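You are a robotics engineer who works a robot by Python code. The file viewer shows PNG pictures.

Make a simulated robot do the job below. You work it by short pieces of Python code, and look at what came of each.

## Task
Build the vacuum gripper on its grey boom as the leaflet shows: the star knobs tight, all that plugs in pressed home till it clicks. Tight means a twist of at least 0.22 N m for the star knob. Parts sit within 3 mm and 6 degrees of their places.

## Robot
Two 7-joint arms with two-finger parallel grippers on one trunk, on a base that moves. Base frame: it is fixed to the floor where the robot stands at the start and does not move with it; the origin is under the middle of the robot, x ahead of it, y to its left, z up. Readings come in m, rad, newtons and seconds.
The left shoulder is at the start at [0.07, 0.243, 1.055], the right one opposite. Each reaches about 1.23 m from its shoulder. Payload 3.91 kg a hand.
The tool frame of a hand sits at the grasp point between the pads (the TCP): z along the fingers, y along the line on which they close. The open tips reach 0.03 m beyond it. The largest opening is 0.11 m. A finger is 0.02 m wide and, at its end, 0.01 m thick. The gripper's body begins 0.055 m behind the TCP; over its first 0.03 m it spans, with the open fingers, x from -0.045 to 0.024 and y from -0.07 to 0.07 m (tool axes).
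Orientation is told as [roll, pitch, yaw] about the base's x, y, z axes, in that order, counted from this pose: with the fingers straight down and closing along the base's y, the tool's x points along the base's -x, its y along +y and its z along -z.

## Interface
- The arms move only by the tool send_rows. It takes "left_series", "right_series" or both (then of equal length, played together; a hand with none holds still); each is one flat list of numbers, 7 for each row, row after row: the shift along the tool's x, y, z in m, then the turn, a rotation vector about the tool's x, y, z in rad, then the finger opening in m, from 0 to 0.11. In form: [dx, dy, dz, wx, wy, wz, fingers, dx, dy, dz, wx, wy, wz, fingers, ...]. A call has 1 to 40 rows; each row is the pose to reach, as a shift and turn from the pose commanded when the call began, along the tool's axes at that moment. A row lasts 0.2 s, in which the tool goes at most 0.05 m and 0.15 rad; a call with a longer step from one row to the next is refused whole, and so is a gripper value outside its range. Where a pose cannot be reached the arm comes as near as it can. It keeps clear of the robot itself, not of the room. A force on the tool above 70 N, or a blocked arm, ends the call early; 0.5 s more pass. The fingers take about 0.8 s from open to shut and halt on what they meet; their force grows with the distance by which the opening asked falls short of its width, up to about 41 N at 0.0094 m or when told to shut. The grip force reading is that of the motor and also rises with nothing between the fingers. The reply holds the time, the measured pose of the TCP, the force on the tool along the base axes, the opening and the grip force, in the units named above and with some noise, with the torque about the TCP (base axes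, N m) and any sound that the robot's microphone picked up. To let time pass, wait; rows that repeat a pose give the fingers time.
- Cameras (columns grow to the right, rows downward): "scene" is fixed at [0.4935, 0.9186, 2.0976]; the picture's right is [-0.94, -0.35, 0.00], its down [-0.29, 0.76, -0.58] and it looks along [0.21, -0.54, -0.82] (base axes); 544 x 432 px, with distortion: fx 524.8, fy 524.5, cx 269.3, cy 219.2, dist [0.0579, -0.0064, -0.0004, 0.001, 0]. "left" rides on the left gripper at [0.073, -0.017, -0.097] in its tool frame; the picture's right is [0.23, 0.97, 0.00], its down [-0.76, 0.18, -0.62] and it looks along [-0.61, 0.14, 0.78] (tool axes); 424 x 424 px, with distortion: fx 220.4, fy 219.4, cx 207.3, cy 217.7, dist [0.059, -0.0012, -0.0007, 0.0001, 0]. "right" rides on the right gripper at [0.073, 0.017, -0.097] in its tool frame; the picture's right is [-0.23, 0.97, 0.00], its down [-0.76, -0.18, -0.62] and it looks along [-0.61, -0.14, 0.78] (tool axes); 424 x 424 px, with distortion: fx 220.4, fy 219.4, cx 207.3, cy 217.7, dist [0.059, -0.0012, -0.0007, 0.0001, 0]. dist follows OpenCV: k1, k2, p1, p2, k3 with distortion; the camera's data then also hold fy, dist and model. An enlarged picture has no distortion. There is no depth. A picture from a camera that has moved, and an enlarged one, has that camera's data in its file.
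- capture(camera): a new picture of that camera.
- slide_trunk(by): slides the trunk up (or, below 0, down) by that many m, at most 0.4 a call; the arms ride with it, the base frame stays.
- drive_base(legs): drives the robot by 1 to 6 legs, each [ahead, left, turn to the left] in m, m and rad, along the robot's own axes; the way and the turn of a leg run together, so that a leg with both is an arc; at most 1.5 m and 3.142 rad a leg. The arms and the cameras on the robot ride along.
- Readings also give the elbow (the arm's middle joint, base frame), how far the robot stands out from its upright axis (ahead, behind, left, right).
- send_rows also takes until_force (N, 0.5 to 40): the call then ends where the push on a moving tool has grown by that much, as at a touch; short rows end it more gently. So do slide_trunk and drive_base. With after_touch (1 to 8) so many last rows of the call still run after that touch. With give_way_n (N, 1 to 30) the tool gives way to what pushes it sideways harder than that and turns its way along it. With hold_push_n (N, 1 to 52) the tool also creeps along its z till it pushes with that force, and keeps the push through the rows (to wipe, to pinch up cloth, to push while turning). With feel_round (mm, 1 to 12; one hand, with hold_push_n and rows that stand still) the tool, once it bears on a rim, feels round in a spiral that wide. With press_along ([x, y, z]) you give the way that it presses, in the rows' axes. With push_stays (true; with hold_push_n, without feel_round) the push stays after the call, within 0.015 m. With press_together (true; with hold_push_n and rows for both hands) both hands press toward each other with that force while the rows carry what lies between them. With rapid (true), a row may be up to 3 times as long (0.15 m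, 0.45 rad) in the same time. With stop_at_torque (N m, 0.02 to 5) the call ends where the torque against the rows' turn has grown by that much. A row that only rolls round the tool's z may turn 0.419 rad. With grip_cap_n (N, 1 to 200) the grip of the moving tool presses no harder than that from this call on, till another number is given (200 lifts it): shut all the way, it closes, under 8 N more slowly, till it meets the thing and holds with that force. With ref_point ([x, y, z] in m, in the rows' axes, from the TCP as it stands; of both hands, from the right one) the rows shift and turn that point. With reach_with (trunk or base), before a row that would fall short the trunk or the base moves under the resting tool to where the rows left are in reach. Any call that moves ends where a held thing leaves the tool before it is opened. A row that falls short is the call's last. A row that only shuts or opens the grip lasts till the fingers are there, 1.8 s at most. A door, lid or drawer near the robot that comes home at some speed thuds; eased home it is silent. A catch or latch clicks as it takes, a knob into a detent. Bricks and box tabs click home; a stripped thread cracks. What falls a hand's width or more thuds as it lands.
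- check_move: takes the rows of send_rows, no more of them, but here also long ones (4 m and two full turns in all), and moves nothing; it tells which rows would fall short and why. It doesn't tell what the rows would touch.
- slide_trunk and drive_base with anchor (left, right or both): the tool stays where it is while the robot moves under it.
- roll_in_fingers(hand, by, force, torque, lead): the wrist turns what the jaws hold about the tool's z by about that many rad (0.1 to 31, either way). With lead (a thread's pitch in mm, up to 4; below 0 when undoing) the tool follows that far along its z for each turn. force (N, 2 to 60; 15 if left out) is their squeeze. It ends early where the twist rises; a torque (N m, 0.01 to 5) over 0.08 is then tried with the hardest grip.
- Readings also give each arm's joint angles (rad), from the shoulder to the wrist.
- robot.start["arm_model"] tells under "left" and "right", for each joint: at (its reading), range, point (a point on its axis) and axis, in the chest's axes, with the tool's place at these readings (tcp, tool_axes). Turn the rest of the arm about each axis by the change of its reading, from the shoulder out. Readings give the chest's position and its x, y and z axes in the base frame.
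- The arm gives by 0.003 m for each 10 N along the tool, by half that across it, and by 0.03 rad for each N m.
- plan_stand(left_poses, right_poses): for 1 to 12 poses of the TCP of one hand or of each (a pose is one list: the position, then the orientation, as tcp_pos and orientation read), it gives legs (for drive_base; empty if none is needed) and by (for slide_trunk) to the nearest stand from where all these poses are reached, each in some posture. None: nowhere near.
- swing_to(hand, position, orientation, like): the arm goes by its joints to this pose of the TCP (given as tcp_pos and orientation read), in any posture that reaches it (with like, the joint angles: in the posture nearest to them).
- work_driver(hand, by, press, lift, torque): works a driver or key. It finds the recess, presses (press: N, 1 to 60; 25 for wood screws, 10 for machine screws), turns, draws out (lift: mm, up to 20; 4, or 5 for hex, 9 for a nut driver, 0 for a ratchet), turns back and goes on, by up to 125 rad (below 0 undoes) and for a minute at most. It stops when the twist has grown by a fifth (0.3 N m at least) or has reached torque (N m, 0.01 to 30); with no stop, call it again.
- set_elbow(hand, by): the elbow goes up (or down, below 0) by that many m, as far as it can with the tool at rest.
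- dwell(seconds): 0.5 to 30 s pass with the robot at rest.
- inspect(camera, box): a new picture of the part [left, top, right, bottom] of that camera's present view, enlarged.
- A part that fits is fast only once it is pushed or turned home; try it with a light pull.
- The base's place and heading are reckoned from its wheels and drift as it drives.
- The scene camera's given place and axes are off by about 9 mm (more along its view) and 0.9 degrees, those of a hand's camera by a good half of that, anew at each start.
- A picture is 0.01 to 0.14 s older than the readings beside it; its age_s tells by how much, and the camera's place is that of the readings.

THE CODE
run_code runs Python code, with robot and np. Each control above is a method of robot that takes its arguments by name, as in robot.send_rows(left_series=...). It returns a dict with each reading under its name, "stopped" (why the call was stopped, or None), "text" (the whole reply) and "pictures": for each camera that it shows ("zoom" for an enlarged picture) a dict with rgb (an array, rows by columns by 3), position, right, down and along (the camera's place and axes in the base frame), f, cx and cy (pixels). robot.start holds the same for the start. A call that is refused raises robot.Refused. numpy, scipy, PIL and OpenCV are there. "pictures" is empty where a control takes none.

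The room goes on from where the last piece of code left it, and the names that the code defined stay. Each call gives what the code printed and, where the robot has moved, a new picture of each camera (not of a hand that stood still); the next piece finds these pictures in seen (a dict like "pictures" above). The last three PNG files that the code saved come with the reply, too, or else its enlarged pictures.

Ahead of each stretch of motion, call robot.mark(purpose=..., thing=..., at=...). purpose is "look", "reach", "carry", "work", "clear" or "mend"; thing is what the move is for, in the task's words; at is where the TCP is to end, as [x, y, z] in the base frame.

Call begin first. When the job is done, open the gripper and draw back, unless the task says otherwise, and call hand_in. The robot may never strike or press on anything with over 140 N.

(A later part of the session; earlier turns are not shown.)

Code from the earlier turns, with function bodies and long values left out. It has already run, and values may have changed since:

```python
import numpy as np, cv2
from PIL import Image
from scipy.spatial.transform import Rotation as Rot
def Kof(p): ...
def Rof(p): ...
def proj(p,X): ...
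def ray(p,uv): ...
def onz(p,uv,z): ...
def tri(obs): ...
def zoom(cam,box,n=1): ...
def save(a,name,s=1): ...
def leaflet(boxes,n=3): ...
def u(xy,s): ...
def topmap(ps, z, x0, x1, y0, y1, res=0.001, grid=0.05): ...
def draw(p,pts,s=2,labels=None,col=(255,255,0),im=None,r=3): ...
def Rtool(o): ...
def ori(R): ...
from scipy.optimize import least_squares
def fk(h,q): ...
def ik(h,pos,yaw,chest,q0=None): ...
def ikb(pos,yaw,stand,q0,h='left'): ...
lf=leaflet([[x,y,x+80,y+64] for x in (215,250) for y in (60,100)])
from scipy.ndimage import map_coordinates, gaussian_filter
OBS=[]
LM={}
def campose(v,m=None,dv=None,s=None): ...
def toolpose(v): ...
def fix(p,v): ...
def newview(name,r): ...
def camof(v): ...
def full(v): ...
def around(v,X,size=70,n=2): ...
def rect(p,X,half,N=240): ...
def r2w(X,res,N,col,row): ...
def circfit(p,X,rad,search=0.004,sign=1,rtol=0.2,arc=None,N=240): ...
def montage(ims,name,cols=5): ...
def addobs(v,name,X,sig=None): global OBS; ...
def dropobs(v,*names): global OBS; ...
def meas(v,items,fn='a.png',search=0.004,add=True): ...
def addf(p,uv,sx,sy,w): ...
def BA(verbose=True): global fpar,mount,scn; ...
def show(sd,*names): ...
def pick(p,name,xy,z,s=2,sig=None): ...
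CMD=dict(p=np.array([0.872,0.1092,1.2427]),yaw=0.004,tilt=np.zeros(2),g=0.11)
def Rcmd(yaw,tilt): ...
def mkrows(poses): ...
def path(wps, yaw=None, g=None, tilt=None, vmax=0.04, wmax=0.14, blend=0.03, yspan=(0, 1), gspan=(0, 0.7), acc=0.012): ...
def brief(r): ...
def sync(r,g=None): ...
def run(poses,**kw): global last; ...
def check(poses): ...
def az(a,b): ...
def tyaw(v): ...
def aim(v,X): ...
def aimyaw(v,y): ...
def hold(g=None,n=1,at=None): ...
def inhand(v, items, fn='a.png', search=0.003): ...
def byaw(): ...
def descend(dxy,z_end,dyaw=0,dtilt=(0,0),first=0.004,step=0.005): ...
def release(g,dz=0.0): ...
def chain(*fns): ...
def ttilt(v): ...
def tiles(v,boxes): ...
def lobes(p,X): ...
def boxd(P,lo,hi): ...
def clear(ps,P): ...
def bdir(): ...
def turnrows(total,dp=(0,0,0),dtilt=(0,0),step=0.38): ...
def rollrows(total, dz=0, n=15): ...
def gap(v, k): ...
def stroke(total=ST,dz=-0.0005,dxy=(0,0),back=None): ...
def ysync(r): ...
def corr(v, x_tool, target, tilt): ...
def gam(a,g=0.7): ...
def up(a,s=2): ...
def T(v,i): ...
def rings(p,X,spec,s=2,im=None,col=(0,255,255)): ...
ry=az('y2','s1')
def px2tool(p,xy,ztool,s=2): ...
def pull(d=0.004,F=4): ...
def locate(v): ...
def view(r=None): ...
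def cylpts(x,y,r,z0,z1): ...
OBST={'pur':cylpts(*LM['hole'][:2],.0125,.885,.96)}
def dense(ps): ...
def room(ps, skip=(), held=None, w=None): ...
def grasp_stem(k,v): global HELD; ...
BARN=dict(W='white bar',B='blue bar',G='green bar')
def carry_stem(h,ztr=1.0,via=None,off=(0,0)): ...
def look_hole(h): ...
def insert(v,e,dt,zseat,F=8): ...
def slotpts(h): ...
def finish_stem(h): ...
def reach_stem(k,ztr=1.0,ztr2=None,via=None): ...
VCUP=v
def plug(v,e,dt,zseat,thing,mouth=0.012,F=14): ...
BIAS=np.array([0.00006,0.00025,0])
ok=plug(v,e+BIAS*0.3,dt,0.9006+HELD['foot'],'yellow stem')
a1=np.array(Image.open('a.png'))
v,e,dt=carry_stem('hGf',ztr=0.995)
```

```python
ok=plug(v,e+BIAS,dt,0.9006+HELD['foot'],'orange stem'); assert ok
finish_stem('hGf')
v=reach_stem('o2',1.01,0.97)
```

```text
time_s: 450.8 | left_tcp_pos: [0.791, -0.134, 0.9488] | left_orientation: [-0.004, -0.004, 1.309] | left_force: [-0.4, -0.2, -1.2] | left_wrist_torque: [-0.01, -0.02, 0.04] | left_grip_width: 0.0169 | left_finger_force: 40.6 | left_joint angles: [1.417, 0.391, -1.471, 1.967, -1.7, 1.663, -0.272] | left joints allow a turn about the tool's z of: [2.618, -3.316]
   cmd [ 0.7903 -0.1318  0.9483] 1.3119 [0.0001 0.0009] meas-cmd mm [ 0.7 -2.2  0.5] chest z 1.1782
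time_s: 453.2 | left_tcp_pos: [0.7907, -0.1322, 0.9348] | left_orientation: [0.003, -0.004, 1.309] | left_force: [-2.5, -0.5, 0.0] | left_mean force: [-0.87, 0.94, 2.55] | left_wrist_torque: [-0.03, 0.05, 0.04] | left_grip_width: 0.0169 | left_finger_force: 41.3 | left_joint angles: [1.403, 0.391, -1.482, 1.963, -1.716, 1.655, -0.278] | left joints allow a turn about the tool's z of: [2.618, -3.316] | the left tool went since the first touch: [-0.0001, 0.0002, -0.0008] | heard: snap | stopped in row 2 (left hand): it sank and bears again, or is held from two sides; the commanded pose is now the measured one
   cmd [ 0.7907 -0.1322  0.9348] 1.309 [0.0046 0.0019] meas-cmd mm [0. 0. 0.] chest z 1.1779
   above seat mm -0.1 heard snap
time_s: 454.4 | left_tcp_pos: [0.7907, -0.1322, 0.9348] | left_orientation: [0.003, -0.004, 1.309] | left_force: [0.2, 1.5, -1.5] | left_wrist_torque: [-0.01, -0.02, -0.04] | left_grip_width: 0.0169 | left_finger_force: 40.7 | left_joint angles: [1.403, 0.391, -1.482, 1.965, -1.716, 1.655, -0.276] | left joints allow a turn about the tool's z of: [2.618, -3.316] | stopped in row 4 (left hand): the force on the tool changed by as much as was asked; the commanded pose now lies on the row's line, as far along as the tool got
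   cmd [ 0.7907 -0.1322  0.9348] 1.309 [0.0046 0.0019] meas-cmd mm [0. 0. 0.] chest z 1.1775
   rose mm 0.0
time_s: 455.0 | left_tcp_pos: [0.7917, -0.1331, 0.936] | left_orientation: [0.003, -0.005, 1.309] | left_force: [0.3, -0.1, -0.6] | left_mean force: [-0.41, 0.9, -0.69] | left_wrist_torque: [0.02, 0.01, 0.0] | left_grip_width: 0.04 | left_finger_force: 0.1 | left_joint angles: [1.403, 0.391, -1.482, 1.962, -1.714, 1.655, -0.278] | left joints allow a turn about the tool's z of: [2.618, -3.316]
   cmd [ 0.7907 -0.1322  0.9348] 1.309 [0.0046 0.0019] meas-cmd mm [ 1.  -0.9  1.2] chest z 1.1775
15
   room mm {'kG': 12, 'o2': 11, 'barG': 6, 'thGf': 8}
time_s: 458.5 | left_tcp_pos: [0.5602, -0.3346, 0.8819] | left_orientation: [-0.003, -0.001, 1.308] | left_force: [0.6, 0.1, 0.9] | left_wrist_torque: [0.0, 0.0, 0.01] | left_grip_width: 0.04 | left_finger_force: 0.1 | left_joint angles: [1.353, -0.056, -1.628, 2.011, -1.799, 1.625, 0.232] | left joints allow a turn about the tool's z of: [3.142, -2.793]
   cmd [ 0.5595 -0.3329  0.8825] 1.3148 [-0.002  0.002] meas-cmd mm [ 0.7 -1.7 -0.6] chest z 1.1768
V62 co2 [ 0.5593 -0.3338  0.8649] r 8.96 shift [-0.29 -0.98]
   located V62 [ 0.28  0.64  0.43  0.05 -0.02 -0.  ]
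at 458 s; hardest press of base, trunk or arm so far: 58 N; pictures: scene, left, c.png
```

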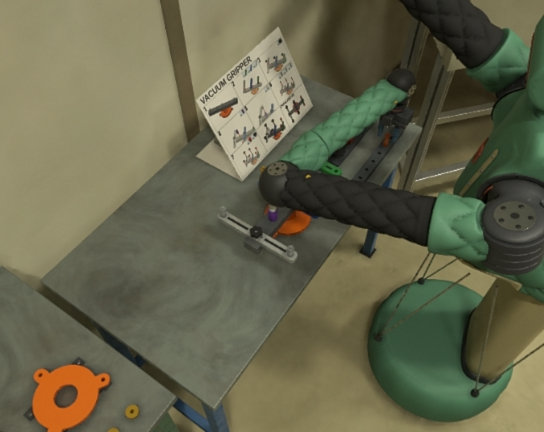

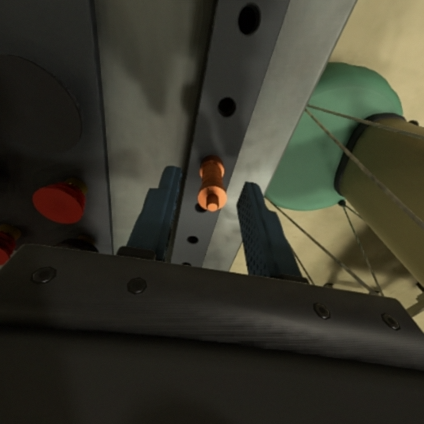

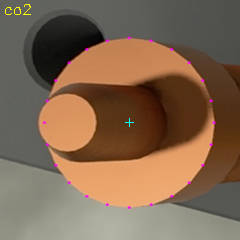

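```python
grasp_stem('o2',v)
a1=np.array(Image.open('a.png'))
v,e,dt=carry_stem('hGn',ztr=0.99)
montage([a1,np.array(Image.open('a.png'))],'a.png')
```

```text
time_s: 460.2 | left_tcp_pos: [0.559, -0.3332, 0.8557] | left_orientation: [0.006, 0.003, 1.319] | left_force: [0.7, 0.1, 0.7] | left_wrist_torque: [-0.01, -0.06, 0.0] | left_grip_width: 0.017 | left_finger_force: 40.8 | left_joint angles: [1.325, -0.049, -1.663, 2.0, -1.831, 1.599, 0.23] | left joints allow a turn about the tool's z of: [3.142, -2.967]
   cmd [ 0.5586 -0.3322  0.8546] 1.3212 [-0.0014  0.0038] meas-cmd mm [ 0.4 -1.   1.1] chest z 1.1768
  expected [-0.05  0.2  -9.36] tilt [-0.0017  0.0058]
V63 C [ 0.5592 -0.3332  0.8649] r 9.01 shift [-0.5  -0.27]
  tool C [ 0.34  0.42 -9.36]
{'k': 'o2', 'c': array([ 0.0003,  0.0004, -0.0094]), 'tilt': array([-0.0017,  0.0058]), 'foot': np.float64(0.03663858657474265)}
15
   room mm {}
time_s: 463.6 | left_tcp_pos: [0.6701, -0.1009, 0.9591] | left_orientation: [0.002, 0.002, 1.32] | left_force: [0.3, 0.1, 0.0] | left_wrist_torque: [0.0, 0.02, 0.01] | left_grip_width: 0.017 | left_finger_force: 41.2 | left_joint angles: [1.401, 0.445, -1.468, 2.243, -1.681, 1.689, -0.044] | left joints allow a turn about the tool's z of: [2.793, -3.142]
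   cmd [ 0.6693 -0.1009  0.9592] 1.3212 [-0.0014  0.0038] meas-cmd mm [ 0.8  0.  -0.1] chest z 1.1791
V64 hGn [ 0.669  -0.1019  0.8999] r 5.20 shift [ 0.11 -0.7 ]
   located V64 [-0.1   0.52  0.26  0.12  0.03 -0.  ]
corr mm [ -0.93   0.12 -68.28] dtilt [-0.0009  0.0043]
at 464 s; hardest press of base, trunk or arm so far: 58 N; pictures: scene, left, b.png, a.png
```

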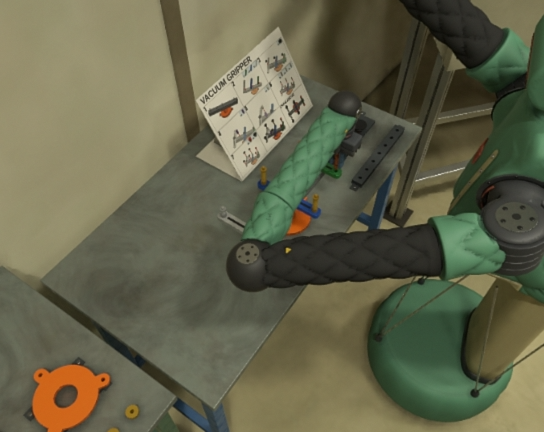

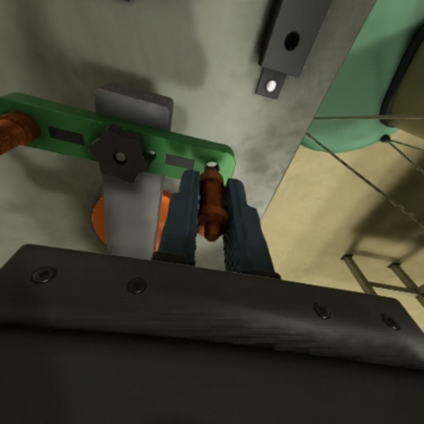

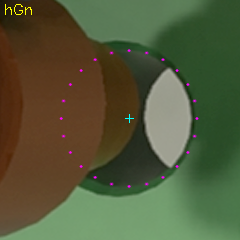

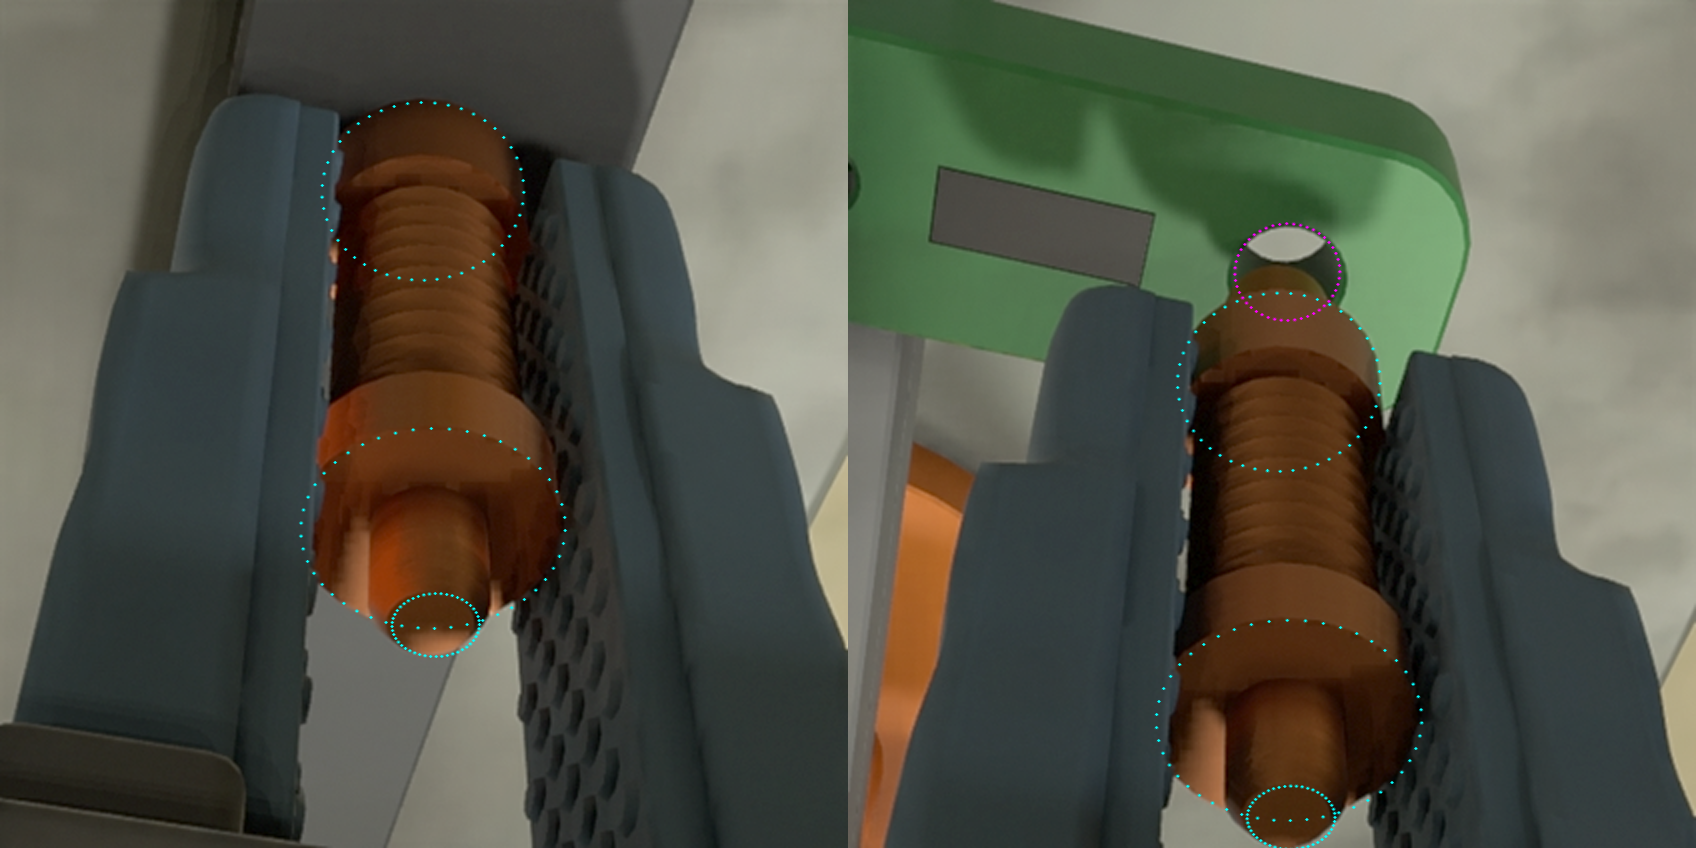

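```python
ok=plug(v,e+BIAS,dt,0.9006+HELD['foot'],'orange stem'); assert ok
finish_stem('hGn')
p=T('V14',0); ia=rings(p,LM['K4'],[(0,.025),(-.031,.009)])
p=T(VCUP,0); ib=rings(p,LM['R1'],[(0,.017),(-.031,.009)])
montage([ia,ib],'a.png')
p=T('S',0); im=rings(p,LM['R1'],[(0,.017),(-.031,.009)]); rings(p,LM['K4'],[(0,.025),(-.031,.009)],im=im); save(gam(im[380:720,330:690],0.7),'b.png',3)
save(lf[730:830,300:515],'c.png',4)
```

```text
time_s: 464.4 | left_tcp_pos: [0.6687, -0.1018, 0.9498] | left_orientation: [0.01, 0.003, 1.32] | left_force: [1.5, 0.2, -0.6] | left_wrist_torque: [-0.02, 0.02, -0.01] | left_grip_width: 0.017 | left_finger_force: 40.8 | left_joint angles: [1.389, 0.447, -1.475, 2.241, -1.689, 1.682, -0.045] | left joints allow a turn about the tool's z of: [2.967, -3.142]
   cmd [ 0.6685 -0.1006  0.9512] 1.3212 [-0.0023  0.0081] meas-cmd mm [ 0.2 -1.2 -1.4] chest z 1.179
time_s: 467.1 | left_tcp_pos: [0.6691, -0.1004, 0.9365] | left_orientation: [0.001, 0.0, 1.32] | left_force: [-3.9, -0.6, 2.3] | left_mean force: [0.44, 1.72, 5.55] | left_wrist_torque: [-0.05, -0.05, -0.03] | left_grip_width: 0.017 | left_finger_force: 41.2 | left_joint angles: [1.375, 0.45, -1.491, 2.241, -1.719, 1.674, -0.051] | left joints allow a turn about the tool's z of: [2.967, -3.142] | the left tool went since the first touch: [0.0001, 0.0004, -0.0119] | heard: snap | stopped in row 2 (left hand): it sank and bears again, or is held from two sides; the commanded pose is now the measured one
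   cmd [ 0.6691 -0.1004  0.9365] 1.32 [0.0002 0.001 ] meas-cmd mm [0. 0. 0.] chest z 1.1796
   above seat mm -0.7 heard snap
time_s: 468.3 | left_tcp_pos: [0.669, -0.1004, 0.9365] | left_orientation: [0.001, 0.0, 1.32] | left_force: [-0.1, 1.5, -2.5] | left_wrist_torque: [0.01, -0.05, -0.03] | left_grip_width: 0.017 | left_finger_force: 41.0 | left_joint angles: [1.375, 0.45, -1.492, 2.241, -1.721, 1.676, -0.049] | left joints allow a turn about the tool's z of: [2.967, -3.142] | stopped in row 3 (left hand): the force on the tool changed by as much as was asked; the commanded pose now lies on the row's line, as far along as the tool got
   cmd [ 0.669  -0.1004  0.9365] 1.32 [0.0002 0.001 ] meas-cmd mm [0. 0. 0.] chest z 1.1805
   rose mm 0.0
time_s: 468.8 | left_tcp_pos: [0.6691, -0.0999, 0.937] | left_orientation: [0.001, 0.0, 1.32] | left_force: [-0.6, -0.4, 0.9] | left_mean force: [-0.39, 0.71, -0.75] | left_wrist_torque: [-0.02, 0.01, 0.01] | left_grip_width: 0.04 | left_finger_force: 0.1 | left_joint angles: [1.375, 0.45, -1.492, 2.239, -1.721, 1.676, -0.051] | left joints allow a turn about the tool's z of: [2.967, -3.142]
   cmd [ 0.669  -0.1004  0.9365] 1.32 [0.0002 0.001 ] meas-cmd mm [0.1 0.5 0.5] chest z 1.1805
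at 469 s; hardest press of base, trunk or arm so far: 58 N; pictures: scene, left, a.png, b.png, c.png
```

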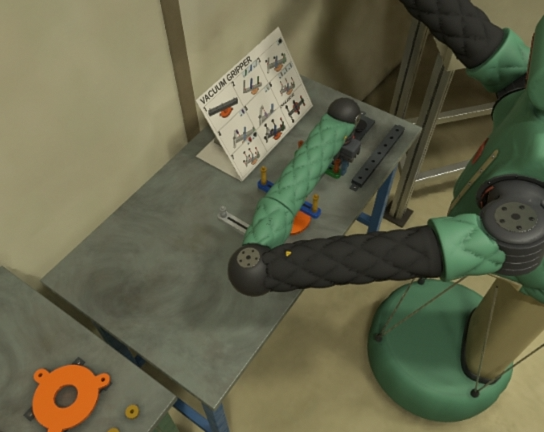

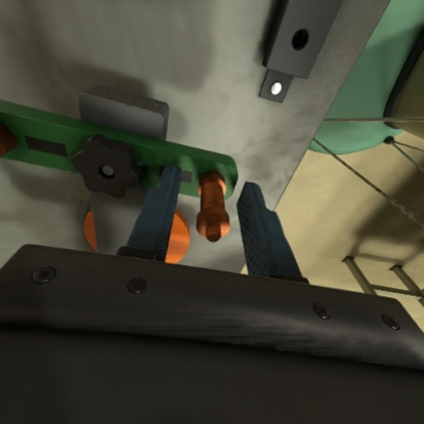

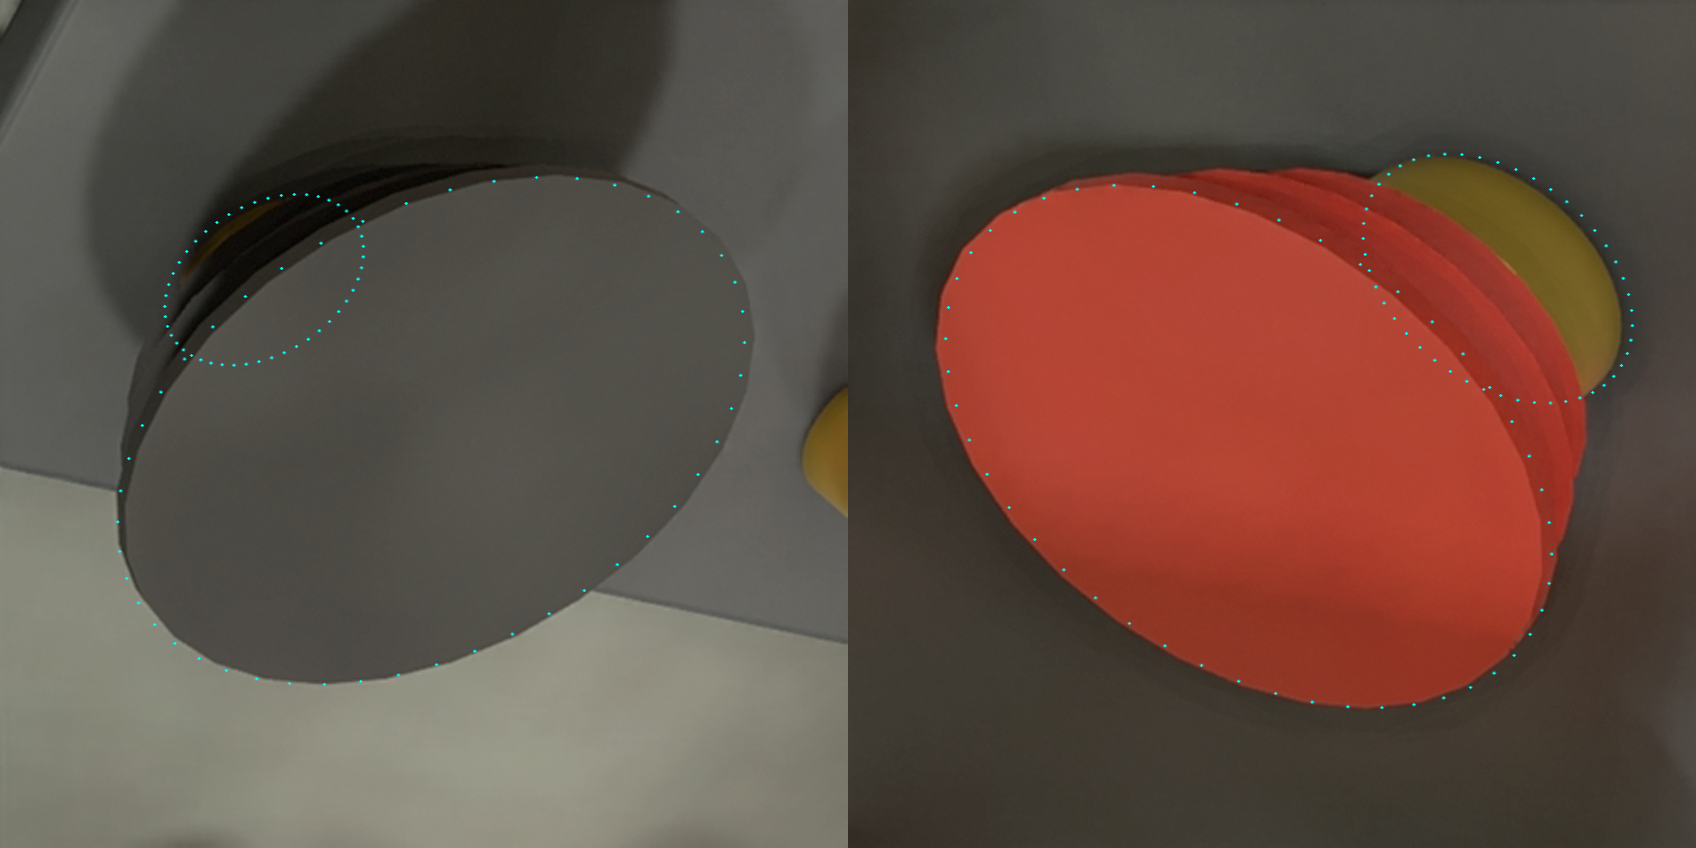

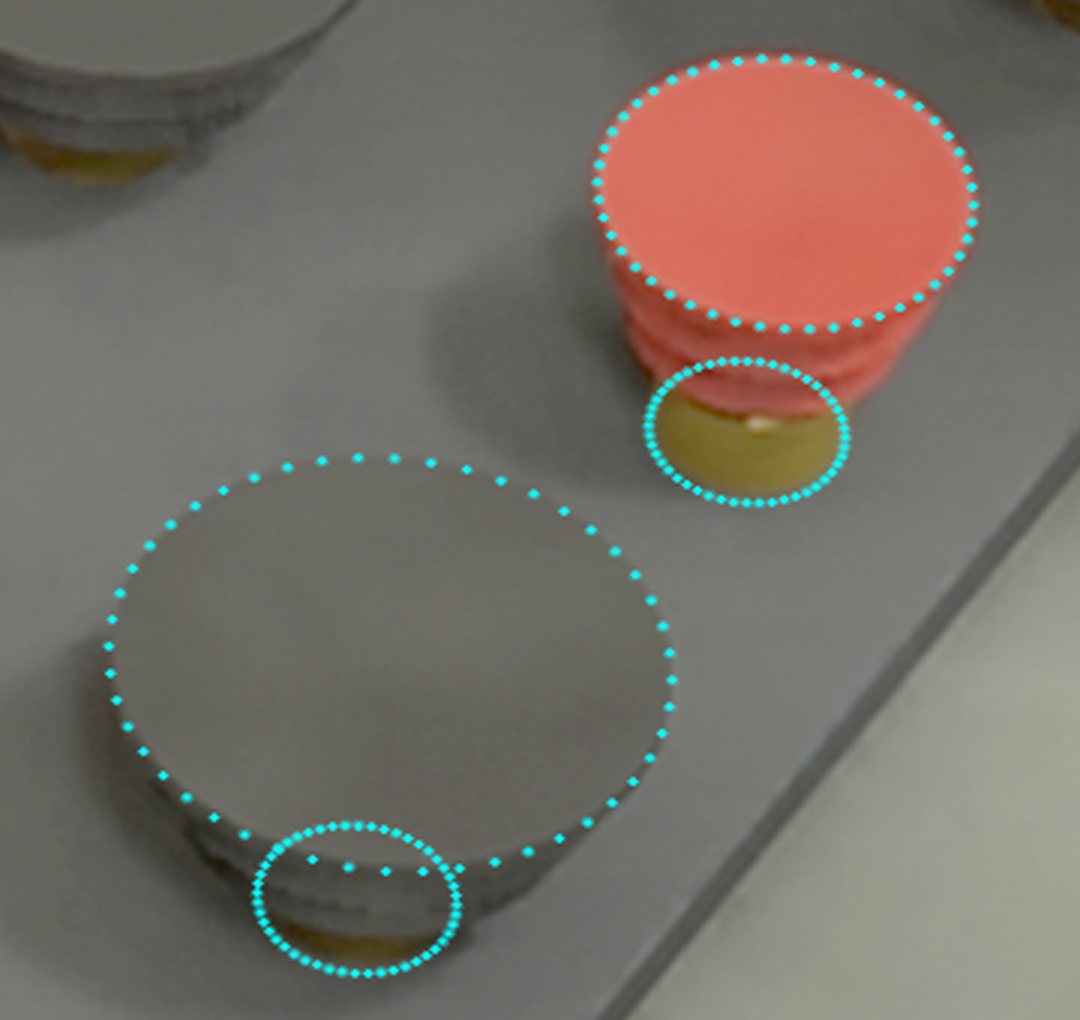

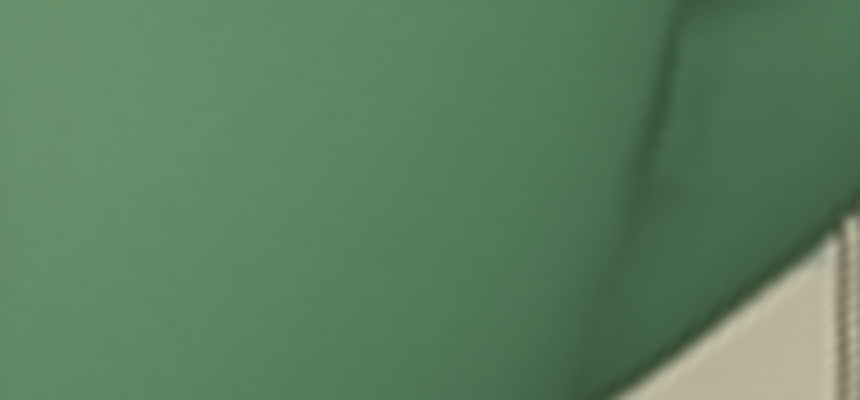

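```python
yc=ry+np.pi/4; ZC=0.8535
CR=dict(K=0.02497,R=0.01703); CN=dict(K='black cup',R='red cup')
def reach_cup(k,ztr=1.01,ztr2=None,via=None,yaw=None,g=None,gs=(0.1,0.7)):
    robot.mark(purpose='reach',thing=CN[k[0]],at=[float(LM[k][0]),float(LM[k][1]),ZC])
    G=np.r_[LM[k][:2],ZC+0.026]
    ps=path([np.r_[CMD['p'][:2],ztr]]+(via or [])+[np.r_[G[:2],ztr2 or ztr],G],yaw=yaw or yc,g=g or 2*CR[k[0]]+0.016,tilt=(-0.001,0.001),blend=0.035,acc=0.011,yspan=(0.2,0.85),gspan=gs); print(len(ps)); assert room(ps)>0.005
    r=run(ps); assert not r['stopped']
    v=view(); meas(v,[(k,CR[k[0]],dict(sign=0,rtol=.015))],'c.png',search=0.003); locate(v); return v
v=reach_cup('K4',1.01,0.99,gs=(0.25,0.7))
```

```text
12
   room mm {'kG': 12, 'K4': 14, 'barG': 7, 'thGn': 11}
time_s: 471.7 | left_tcp_pos: [0.6972, -0.243, 0.8807] | left_orientation: [-0.003, -0.001, 2.099] | left_force: [-0.2, 0.8, -0.2] | left_wrist_torque: [-0.01, -0.02, -0.01] | left_grip_width: 0.0661 | left_finger_force: 0.0 | left_joint angles: [1.328, 0.182, -1.553, 1.97, -1.812, 1.641, 0.733] | left joints allow a turn about the tool's z of: [3.665, -2.443]
   cmd [ 0.6968 -0.243   0.8795] 2.1002 [-0.001  0.001] meas-cmd mm [0.4 0.  1.2] chest z 1.1806
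V65 K4 [ 0.6963 -0.2438  0.8384] r 24.91 shift [-0.47 -0.75]
   located V65 [ 0.46  0.66  0.08  0.11 -0.08 -0.  ]
at 472 s; hardest press of base, trunk or arm so far: 58 N; pictures: scene, left, c.png
```

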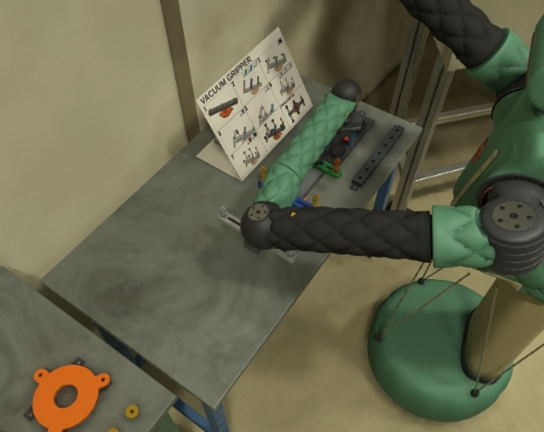

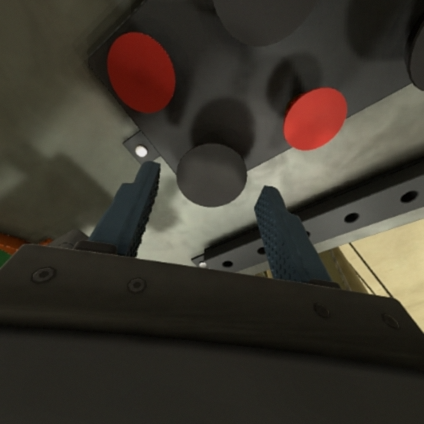

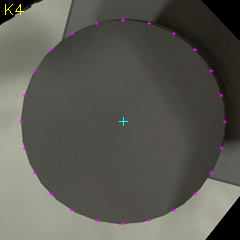

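```python
meas(v,[(k,CR['R'],dict(sign=0,rtol=.02)) for k in ('R1','R2')],'c.png',search=0.003); locate(v)
def cupfit(w,c0,rad,fn='b.png',tilt0=(0,0)):
    # pose of the rim's circle in the tool frame, radius known
    t,R=toolpose(w); p=around(w,t+R@np.array(c0),int(2.7*rad/0.135*220)+12,3)
    g=gaussian_filter(np.log(p['rgb'].astype(float)+12),(1.2,1.2,0))
    a=np.radians(np.r_[np.arange(-58,59,2),np.arange(122,239,2)]); x=np.r_[c0,tilt0]
    def ring(x,a,r=rad): return t+(np.array(x[:3])+np.c_[r*np.cos(a),r*np.sin(a),0*a]@Rot.from_rotvec([x[3],x[4],0]).as_matrix().T)@R.T
    for it,wd in enumerate((0.0018,0.0008,0.0005)):
        dr=np.linspace(-wd,wd,61); uv=np.array([proj(p,ring(x,a,rad+d)) for d in dr])
        pr=np.stack([map_coordinates(g[...,k],[uv[...,1],uv[...,0]],order=1) for k in range(3)],-1)
        G=np.linalg.norm(np.gradient(pr,axis=0),axis=-1); k=G.argmax(0); E=uv[k,np.arange(len(a))]; wt=np.sqrt(np.minimum(G.max(0)/np.median(G.max(0)),1))
        rays=ray(p,E)@R; o=R.T@(p['position']-t)
        def f(x):
            n=Rot.from_rotvec([x[3],x[4],0]).as_matrix()[:,2]; s=((x[:3]-o)@n)/(rays@n); P=o+rays*s[:,None]
            return np.r_[wt*(np.linalg.norm(P-x[:3],axis=1)-rad)/0.0001,(x[3]-tilt0[0])/0.004,(x[4]-tilt0[1])/0.02,(x[2]-c0[2])/0.0007]
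        x=least_squares(f,x,loss='cauchy',x_scale=1e-3).x
    im=up(gam(p['rgb'],0.6))
    for q in proj(p,ring(x,np.linspace(0,6.283,60))): cv2.circle(im,tuple(((q+.5)*2-.5).round().astype(int).tolist()),1,(0,255,255),-1)
    for q in E: cv2.circle(im,tuple(((q+.5)*2-.5).round().astype(int).tolist()),1,(255,0,255),-1)
    save(im,fn); print('  cup in tool',np.round(x[:3]*1e3,2),'lean',np.round(x[3:],4),'res mm',np.round(np.median(np.abs(f(x)[:-3]))*0.1,3)); return x
def grasp_cup(k,v):
    global HELD
    tg=aim(v,np.r_[LM[k][:2],ZC])
    ps=path([tg],tilt=CMD['tilt']-ttilt(v)*0.7,acc=0.008)
    r=run(ps+hold(0.0,at=ps[-1])); assert not r['stopped']
    w=view(); t,R=toolpose(w); c3=R.T@(LM[k]-t); l0=Rot.from_matrix(R.T@Rtool([0,0,tyaw(w)])).as_rotvec()[:2]
    print('  expected',np.round(c3*1e3,2),'lean',np.round(l0,4),'tilt',ttilt(w))
    x=cupfit(w,[c3[0],0,c3[2]],CR[k[0]],tilt0=l0)
    HELD=dict(k=k,c=x[:3],lean=x[3:],l0=l0,tilt=ttilt(w),foot=x[2]+0.030); del OBST[k]
grasp_cup('K4',v)
ims=[]
for h in ('hWf','hBf','hBn','hGn'):
    p=around('S',LM['t'+h]-[0,0,.01],24); ims.append(rings(p,LM['t'+h],[(0,.0028),(-.009,.009)],s=1))
montage(ims,'a.png',2)
```

```text
V65 R1 [ 0.6789 -0.3108  0.8385] r 16.94 shift [-0.04  0.02]
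V65 R2 [ 0.7644 -0.2609  0.8384] r 17.03 shift [ 0.09 -0.02]
   located V65 [ 0.4   0.67 -0.02  0.15 -0.1   0.31]
time_s: 473.7 | left_tcp_pos: [0.6969, -0.2439, 0.8533] | left_orientation: [0.01, -0.002, 2.1] | left_force: [-1.7, -0.1, 1.2] | left_wrist_torque: [0.0, 0.04, 0.0] | left_grip_width: 0.0486 | left_finger_force: 40.7 | left_joint angles: [1.3, 0.185, -1.578, 1.955, -1.843, 1.611, 0.719] | left joints allow a turn about the tool's z of: [3.665, -2.443]
   cmd [ 0.6965 -0.2435  0.853 ] 2.1002 [-0.0026  0.0022] meas-cmd mm [ 0.4 -0.4  0.3] chest z 1.1806
  expected [-0.83 -0.92 14.72] lean [ 0.0099 -0.0004] tilt [-0.0053  0.0083]
  cup in tool [-0.55  0.07 15.37] lean [ 0.0113 -0.0072] res mm 0.068
at 474 s; hardest press of base, trunk or arm so far: 58 N; pictures: scene, left, c.png, b.png, a.png
```

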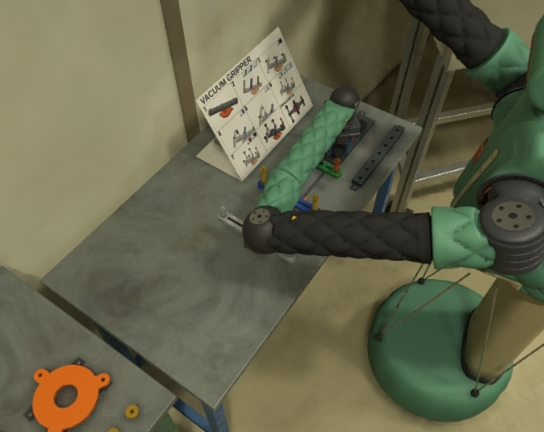

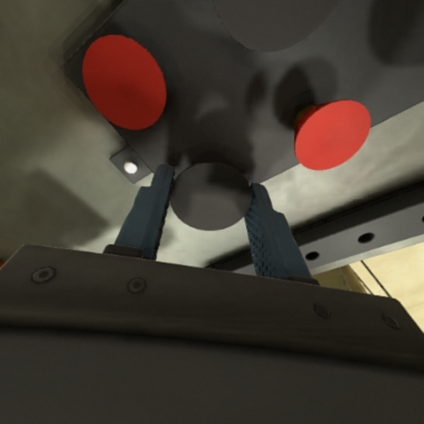

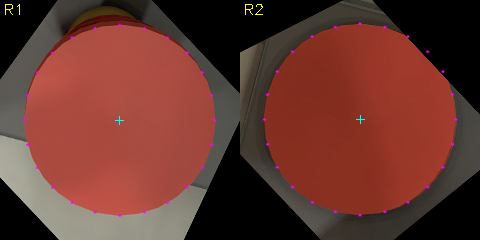

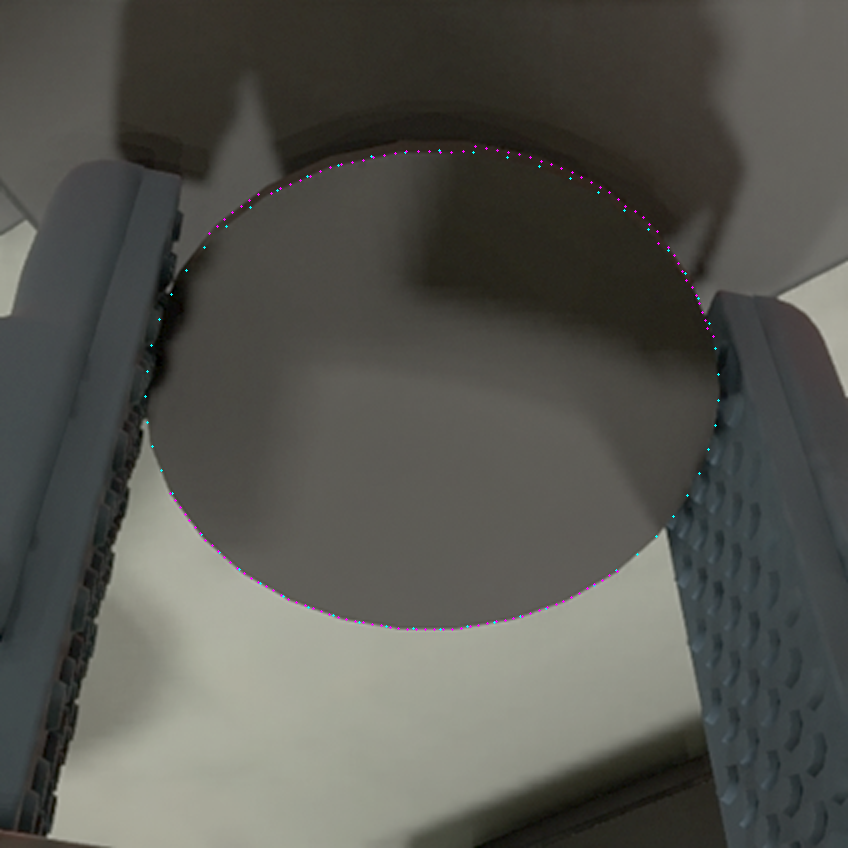

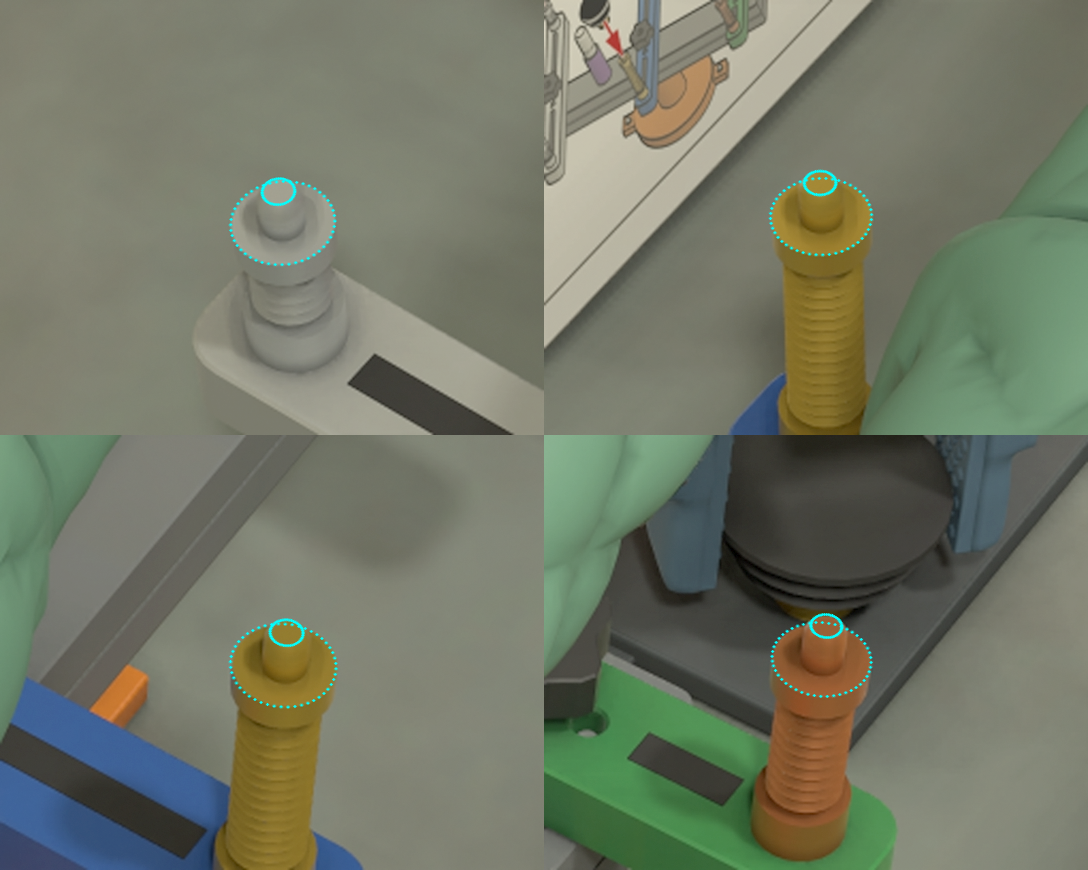

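```python
def carry_cup(h,ztr=1.035,via=None,hov=0.009):
    k=HELD['k']; tip=LM['t'+h]; zh=tip[2]+hov+HELD['foot']
    R2=Rcmd(CMD['yaw'],HELD['tilt']); xy=(tip-R2@HELD['c'])[:2]
    robot.mark(purpose='carry',thing=CN[k[0]]+' onto its stem on the '+BARN[h[1]],at=[float(xy[0]),float(xy[1]),float(tip[2]-0.009+HELD['foot'])])
    ps=path([np.r_[CMD['p'][:2],ztr]]+(via or [])+[np.r_[xy,max(ztr,zh+0.02)],np.r_[xy,zh]],blend=0.05,acc=0.009); print(len(ps))
    assert room(ps,held=(CR[k[0]],HELD['foot']),w=2*CR[k[0]])>0.004
    r=run(ps); assert not r['stopped']
    return look_stem(h)
def look_stem(h):
    v=view(); k=HELD['k']; cam=full(v)['position']-LM['t'+h]; a0=np.arctan2(cam[1],cam[0])
    meas(v,[('ct'+h,.009,dict(rtol=0,arc=(a0,0.95),sign=0))],'c.png',search=0.002)
    locate(v); OBS[:]=[o for o in OBS if not(o[0]==v and o[1]=='ct'+h)]
    x=cupfit(v,HELD['c'],CR[k[0]],tilt0=HELD['l0']); t,R=toolpose(v)
    e,dt=corr(v,HELD['c'],LM['t'+h],HELD['tilt'])
    Za=around(v,LM['t'+h]-[0,0,0.02],80)
    im=rings(Za,LM['t'+h],[(-.009,.009),(-.015,.009),(0.9006-LM['t'+h][2],.009)],col=(255,0,255)); rings(Za,t+R@HELD['c'],[(0,CR[k[0]])],im=im); 
    montage([im,np.array(Image.open('b.png'))],'a.png')
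    return v,e,dt
v,e,dt=carry_cup('hWf')
```

```text
21
   room mm {'R1': 18, 'R2': 18, 'thWf': 9, 'thBf': 18}
time_s: 478.4 | left_tcp_pos: [0.9221, 0.1635, 0.9954] | left_orientation: [0.006, 0.001, 2.099] | left_force: [0.5, -0.2, -0.3] | left_wrist_torque: [-0.01, -0.02, 0.02] | left_grip_width: 0.0486 | left_finger_force: 41.2 | left_joint angles: [1.47, 0.831, -1.412, 1.861, -1.616, 1.665, -0.024] | left joints allow a turn about the tool's z of: [2.967, -2.967]
   cmd [0.9203 0.1626 0.996 ] 2.1002 [-0.0026  0.0022] meas-cmd mm [ 1.8  0.9 -0.6] chest z 1.1797
V67 cthWf [0.9207 0.1621 0.9326] r 9.00 shift [ 0.78 -0.91]
   located V67 [-0.57  0.69  0.43  0.17  0.14 -0.01]
  cup in tool [-0.46 -0.18 15.96] lean [-0.0006 -0.0379] res mm 0.061
corr mm [ -1.    -1.25 -38.47] dtilt [-0.0016  0.0034]
at 478 s; hardest press of base, trunk or arm so far: 58 N; pictures: scene, left, c.png, b.png, a.png
```

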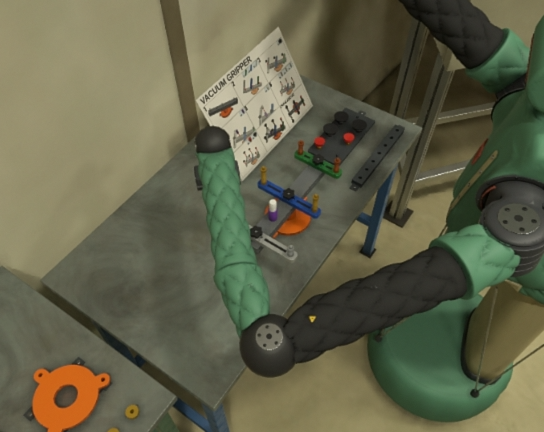

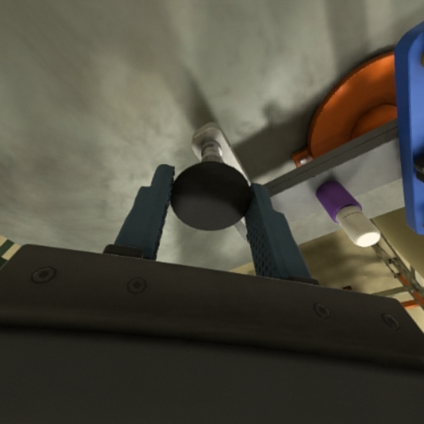

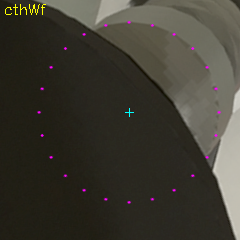

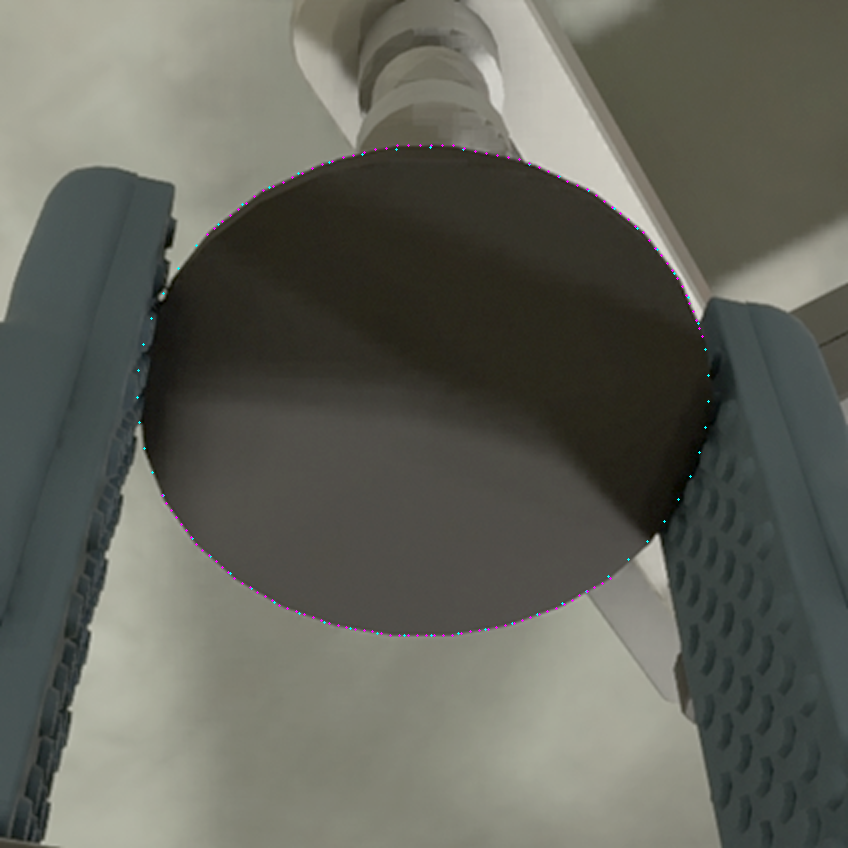

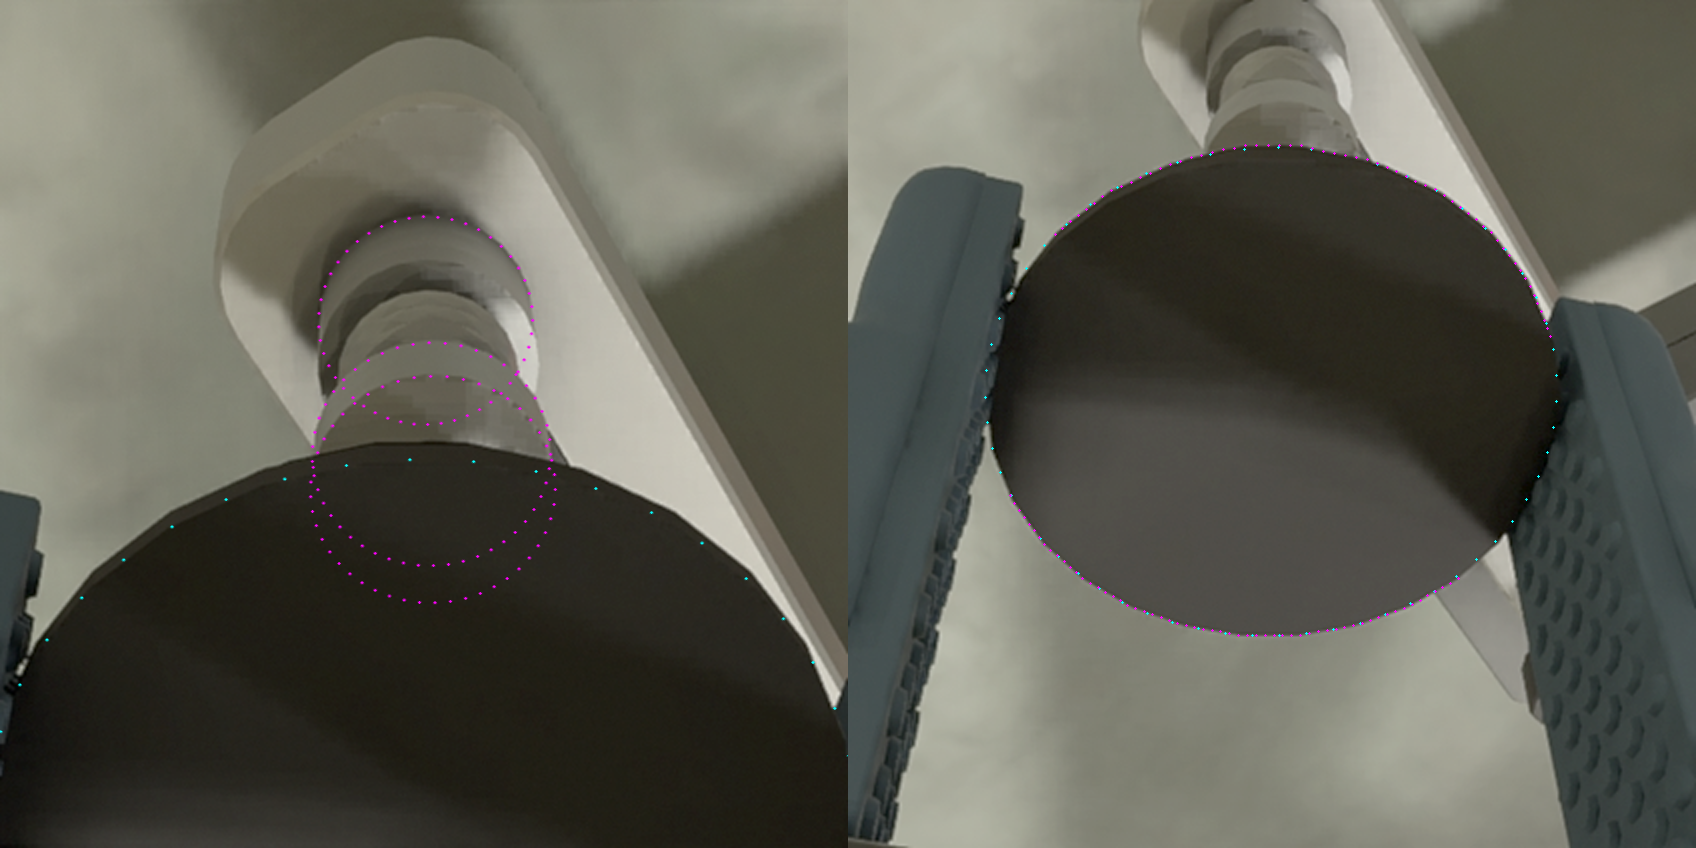

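```python
ok=plug(v,e,dt,LM['cthWf'][2]+HELD['foot'],'black cup',mouth=0.009); print(ok)
w=view(); t,R=toolpose(w); Za=around(w,t+R@np.array([0,0,0.03]),120)
im=rings(Za,LM['thWf'],[(-.009,.009),(-.015,.009),(-.041,.009)],col=(255,0,255)); rings(Za,t+R@HELD['c'],[(0,.025)],im=im); save(im,'a.png')
```

```text
time_s: 479.1 | left_tcp_pos: [0.9215, 0.1623, 0.9894] | left_orientation: [0.004, 0.001, 2.099] | left_force: [-0.3, -0.3, 0.3] | left_wrist_torque: [0.02, 0.0, 0.01] | left_grip_width: 0.0486 | left_finger_force: 40.9 | left_joint angles: [1.461, 0.829, -1.415, 1.862, -1.625, 1.658, -0.021] | left joints allow a turn about the tool's z of: [2.967, -2.967]
   cmd [0.9193 0.1614 0.989 ] 2.1002 [-0.0041  0.0055] meas-cmd mm [2.2 0.9 0.4] chest z 1.1797
time_s: 481.9 | left_tcp_pos: [0.9203, 0.1622, 0.9787] | left_orientation: [0.009, 0.002, 2.099] | left_force: [0.2, -1.4, 1.5] | left_mean force: [0.3, 1.6, 5.32] | left_wrist_torque: [-0.08, -0.04, -0.02] | left_grip_width: 0.0486 | left_finger_force: 41.3 | left_joint angles: [1.447, 0.833, -1.417, 1.862, -1.632, 1.648, -0.024] | left joints allow a turn about the tool's z of: [2.967, -2.967] | the left tool went since the first touch: [0.0004, 0.0008, -0.0008] | heard: snap | stopped in row 2 (left hand): it sank and bears again, or is held from two sides; the commanded pose is now the measured one
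   cmd [0.9203 0.1622 0.9787] 2.099 [-0.0063  0.0068] meas-cmd mm [0. 0. 0.] chest z 1.1795
   above seat mm 0.7 heard snap
True
at 482 s; hardest press of base, trunk or arm so far: 58 N; pictures: scene, left, a.png
```

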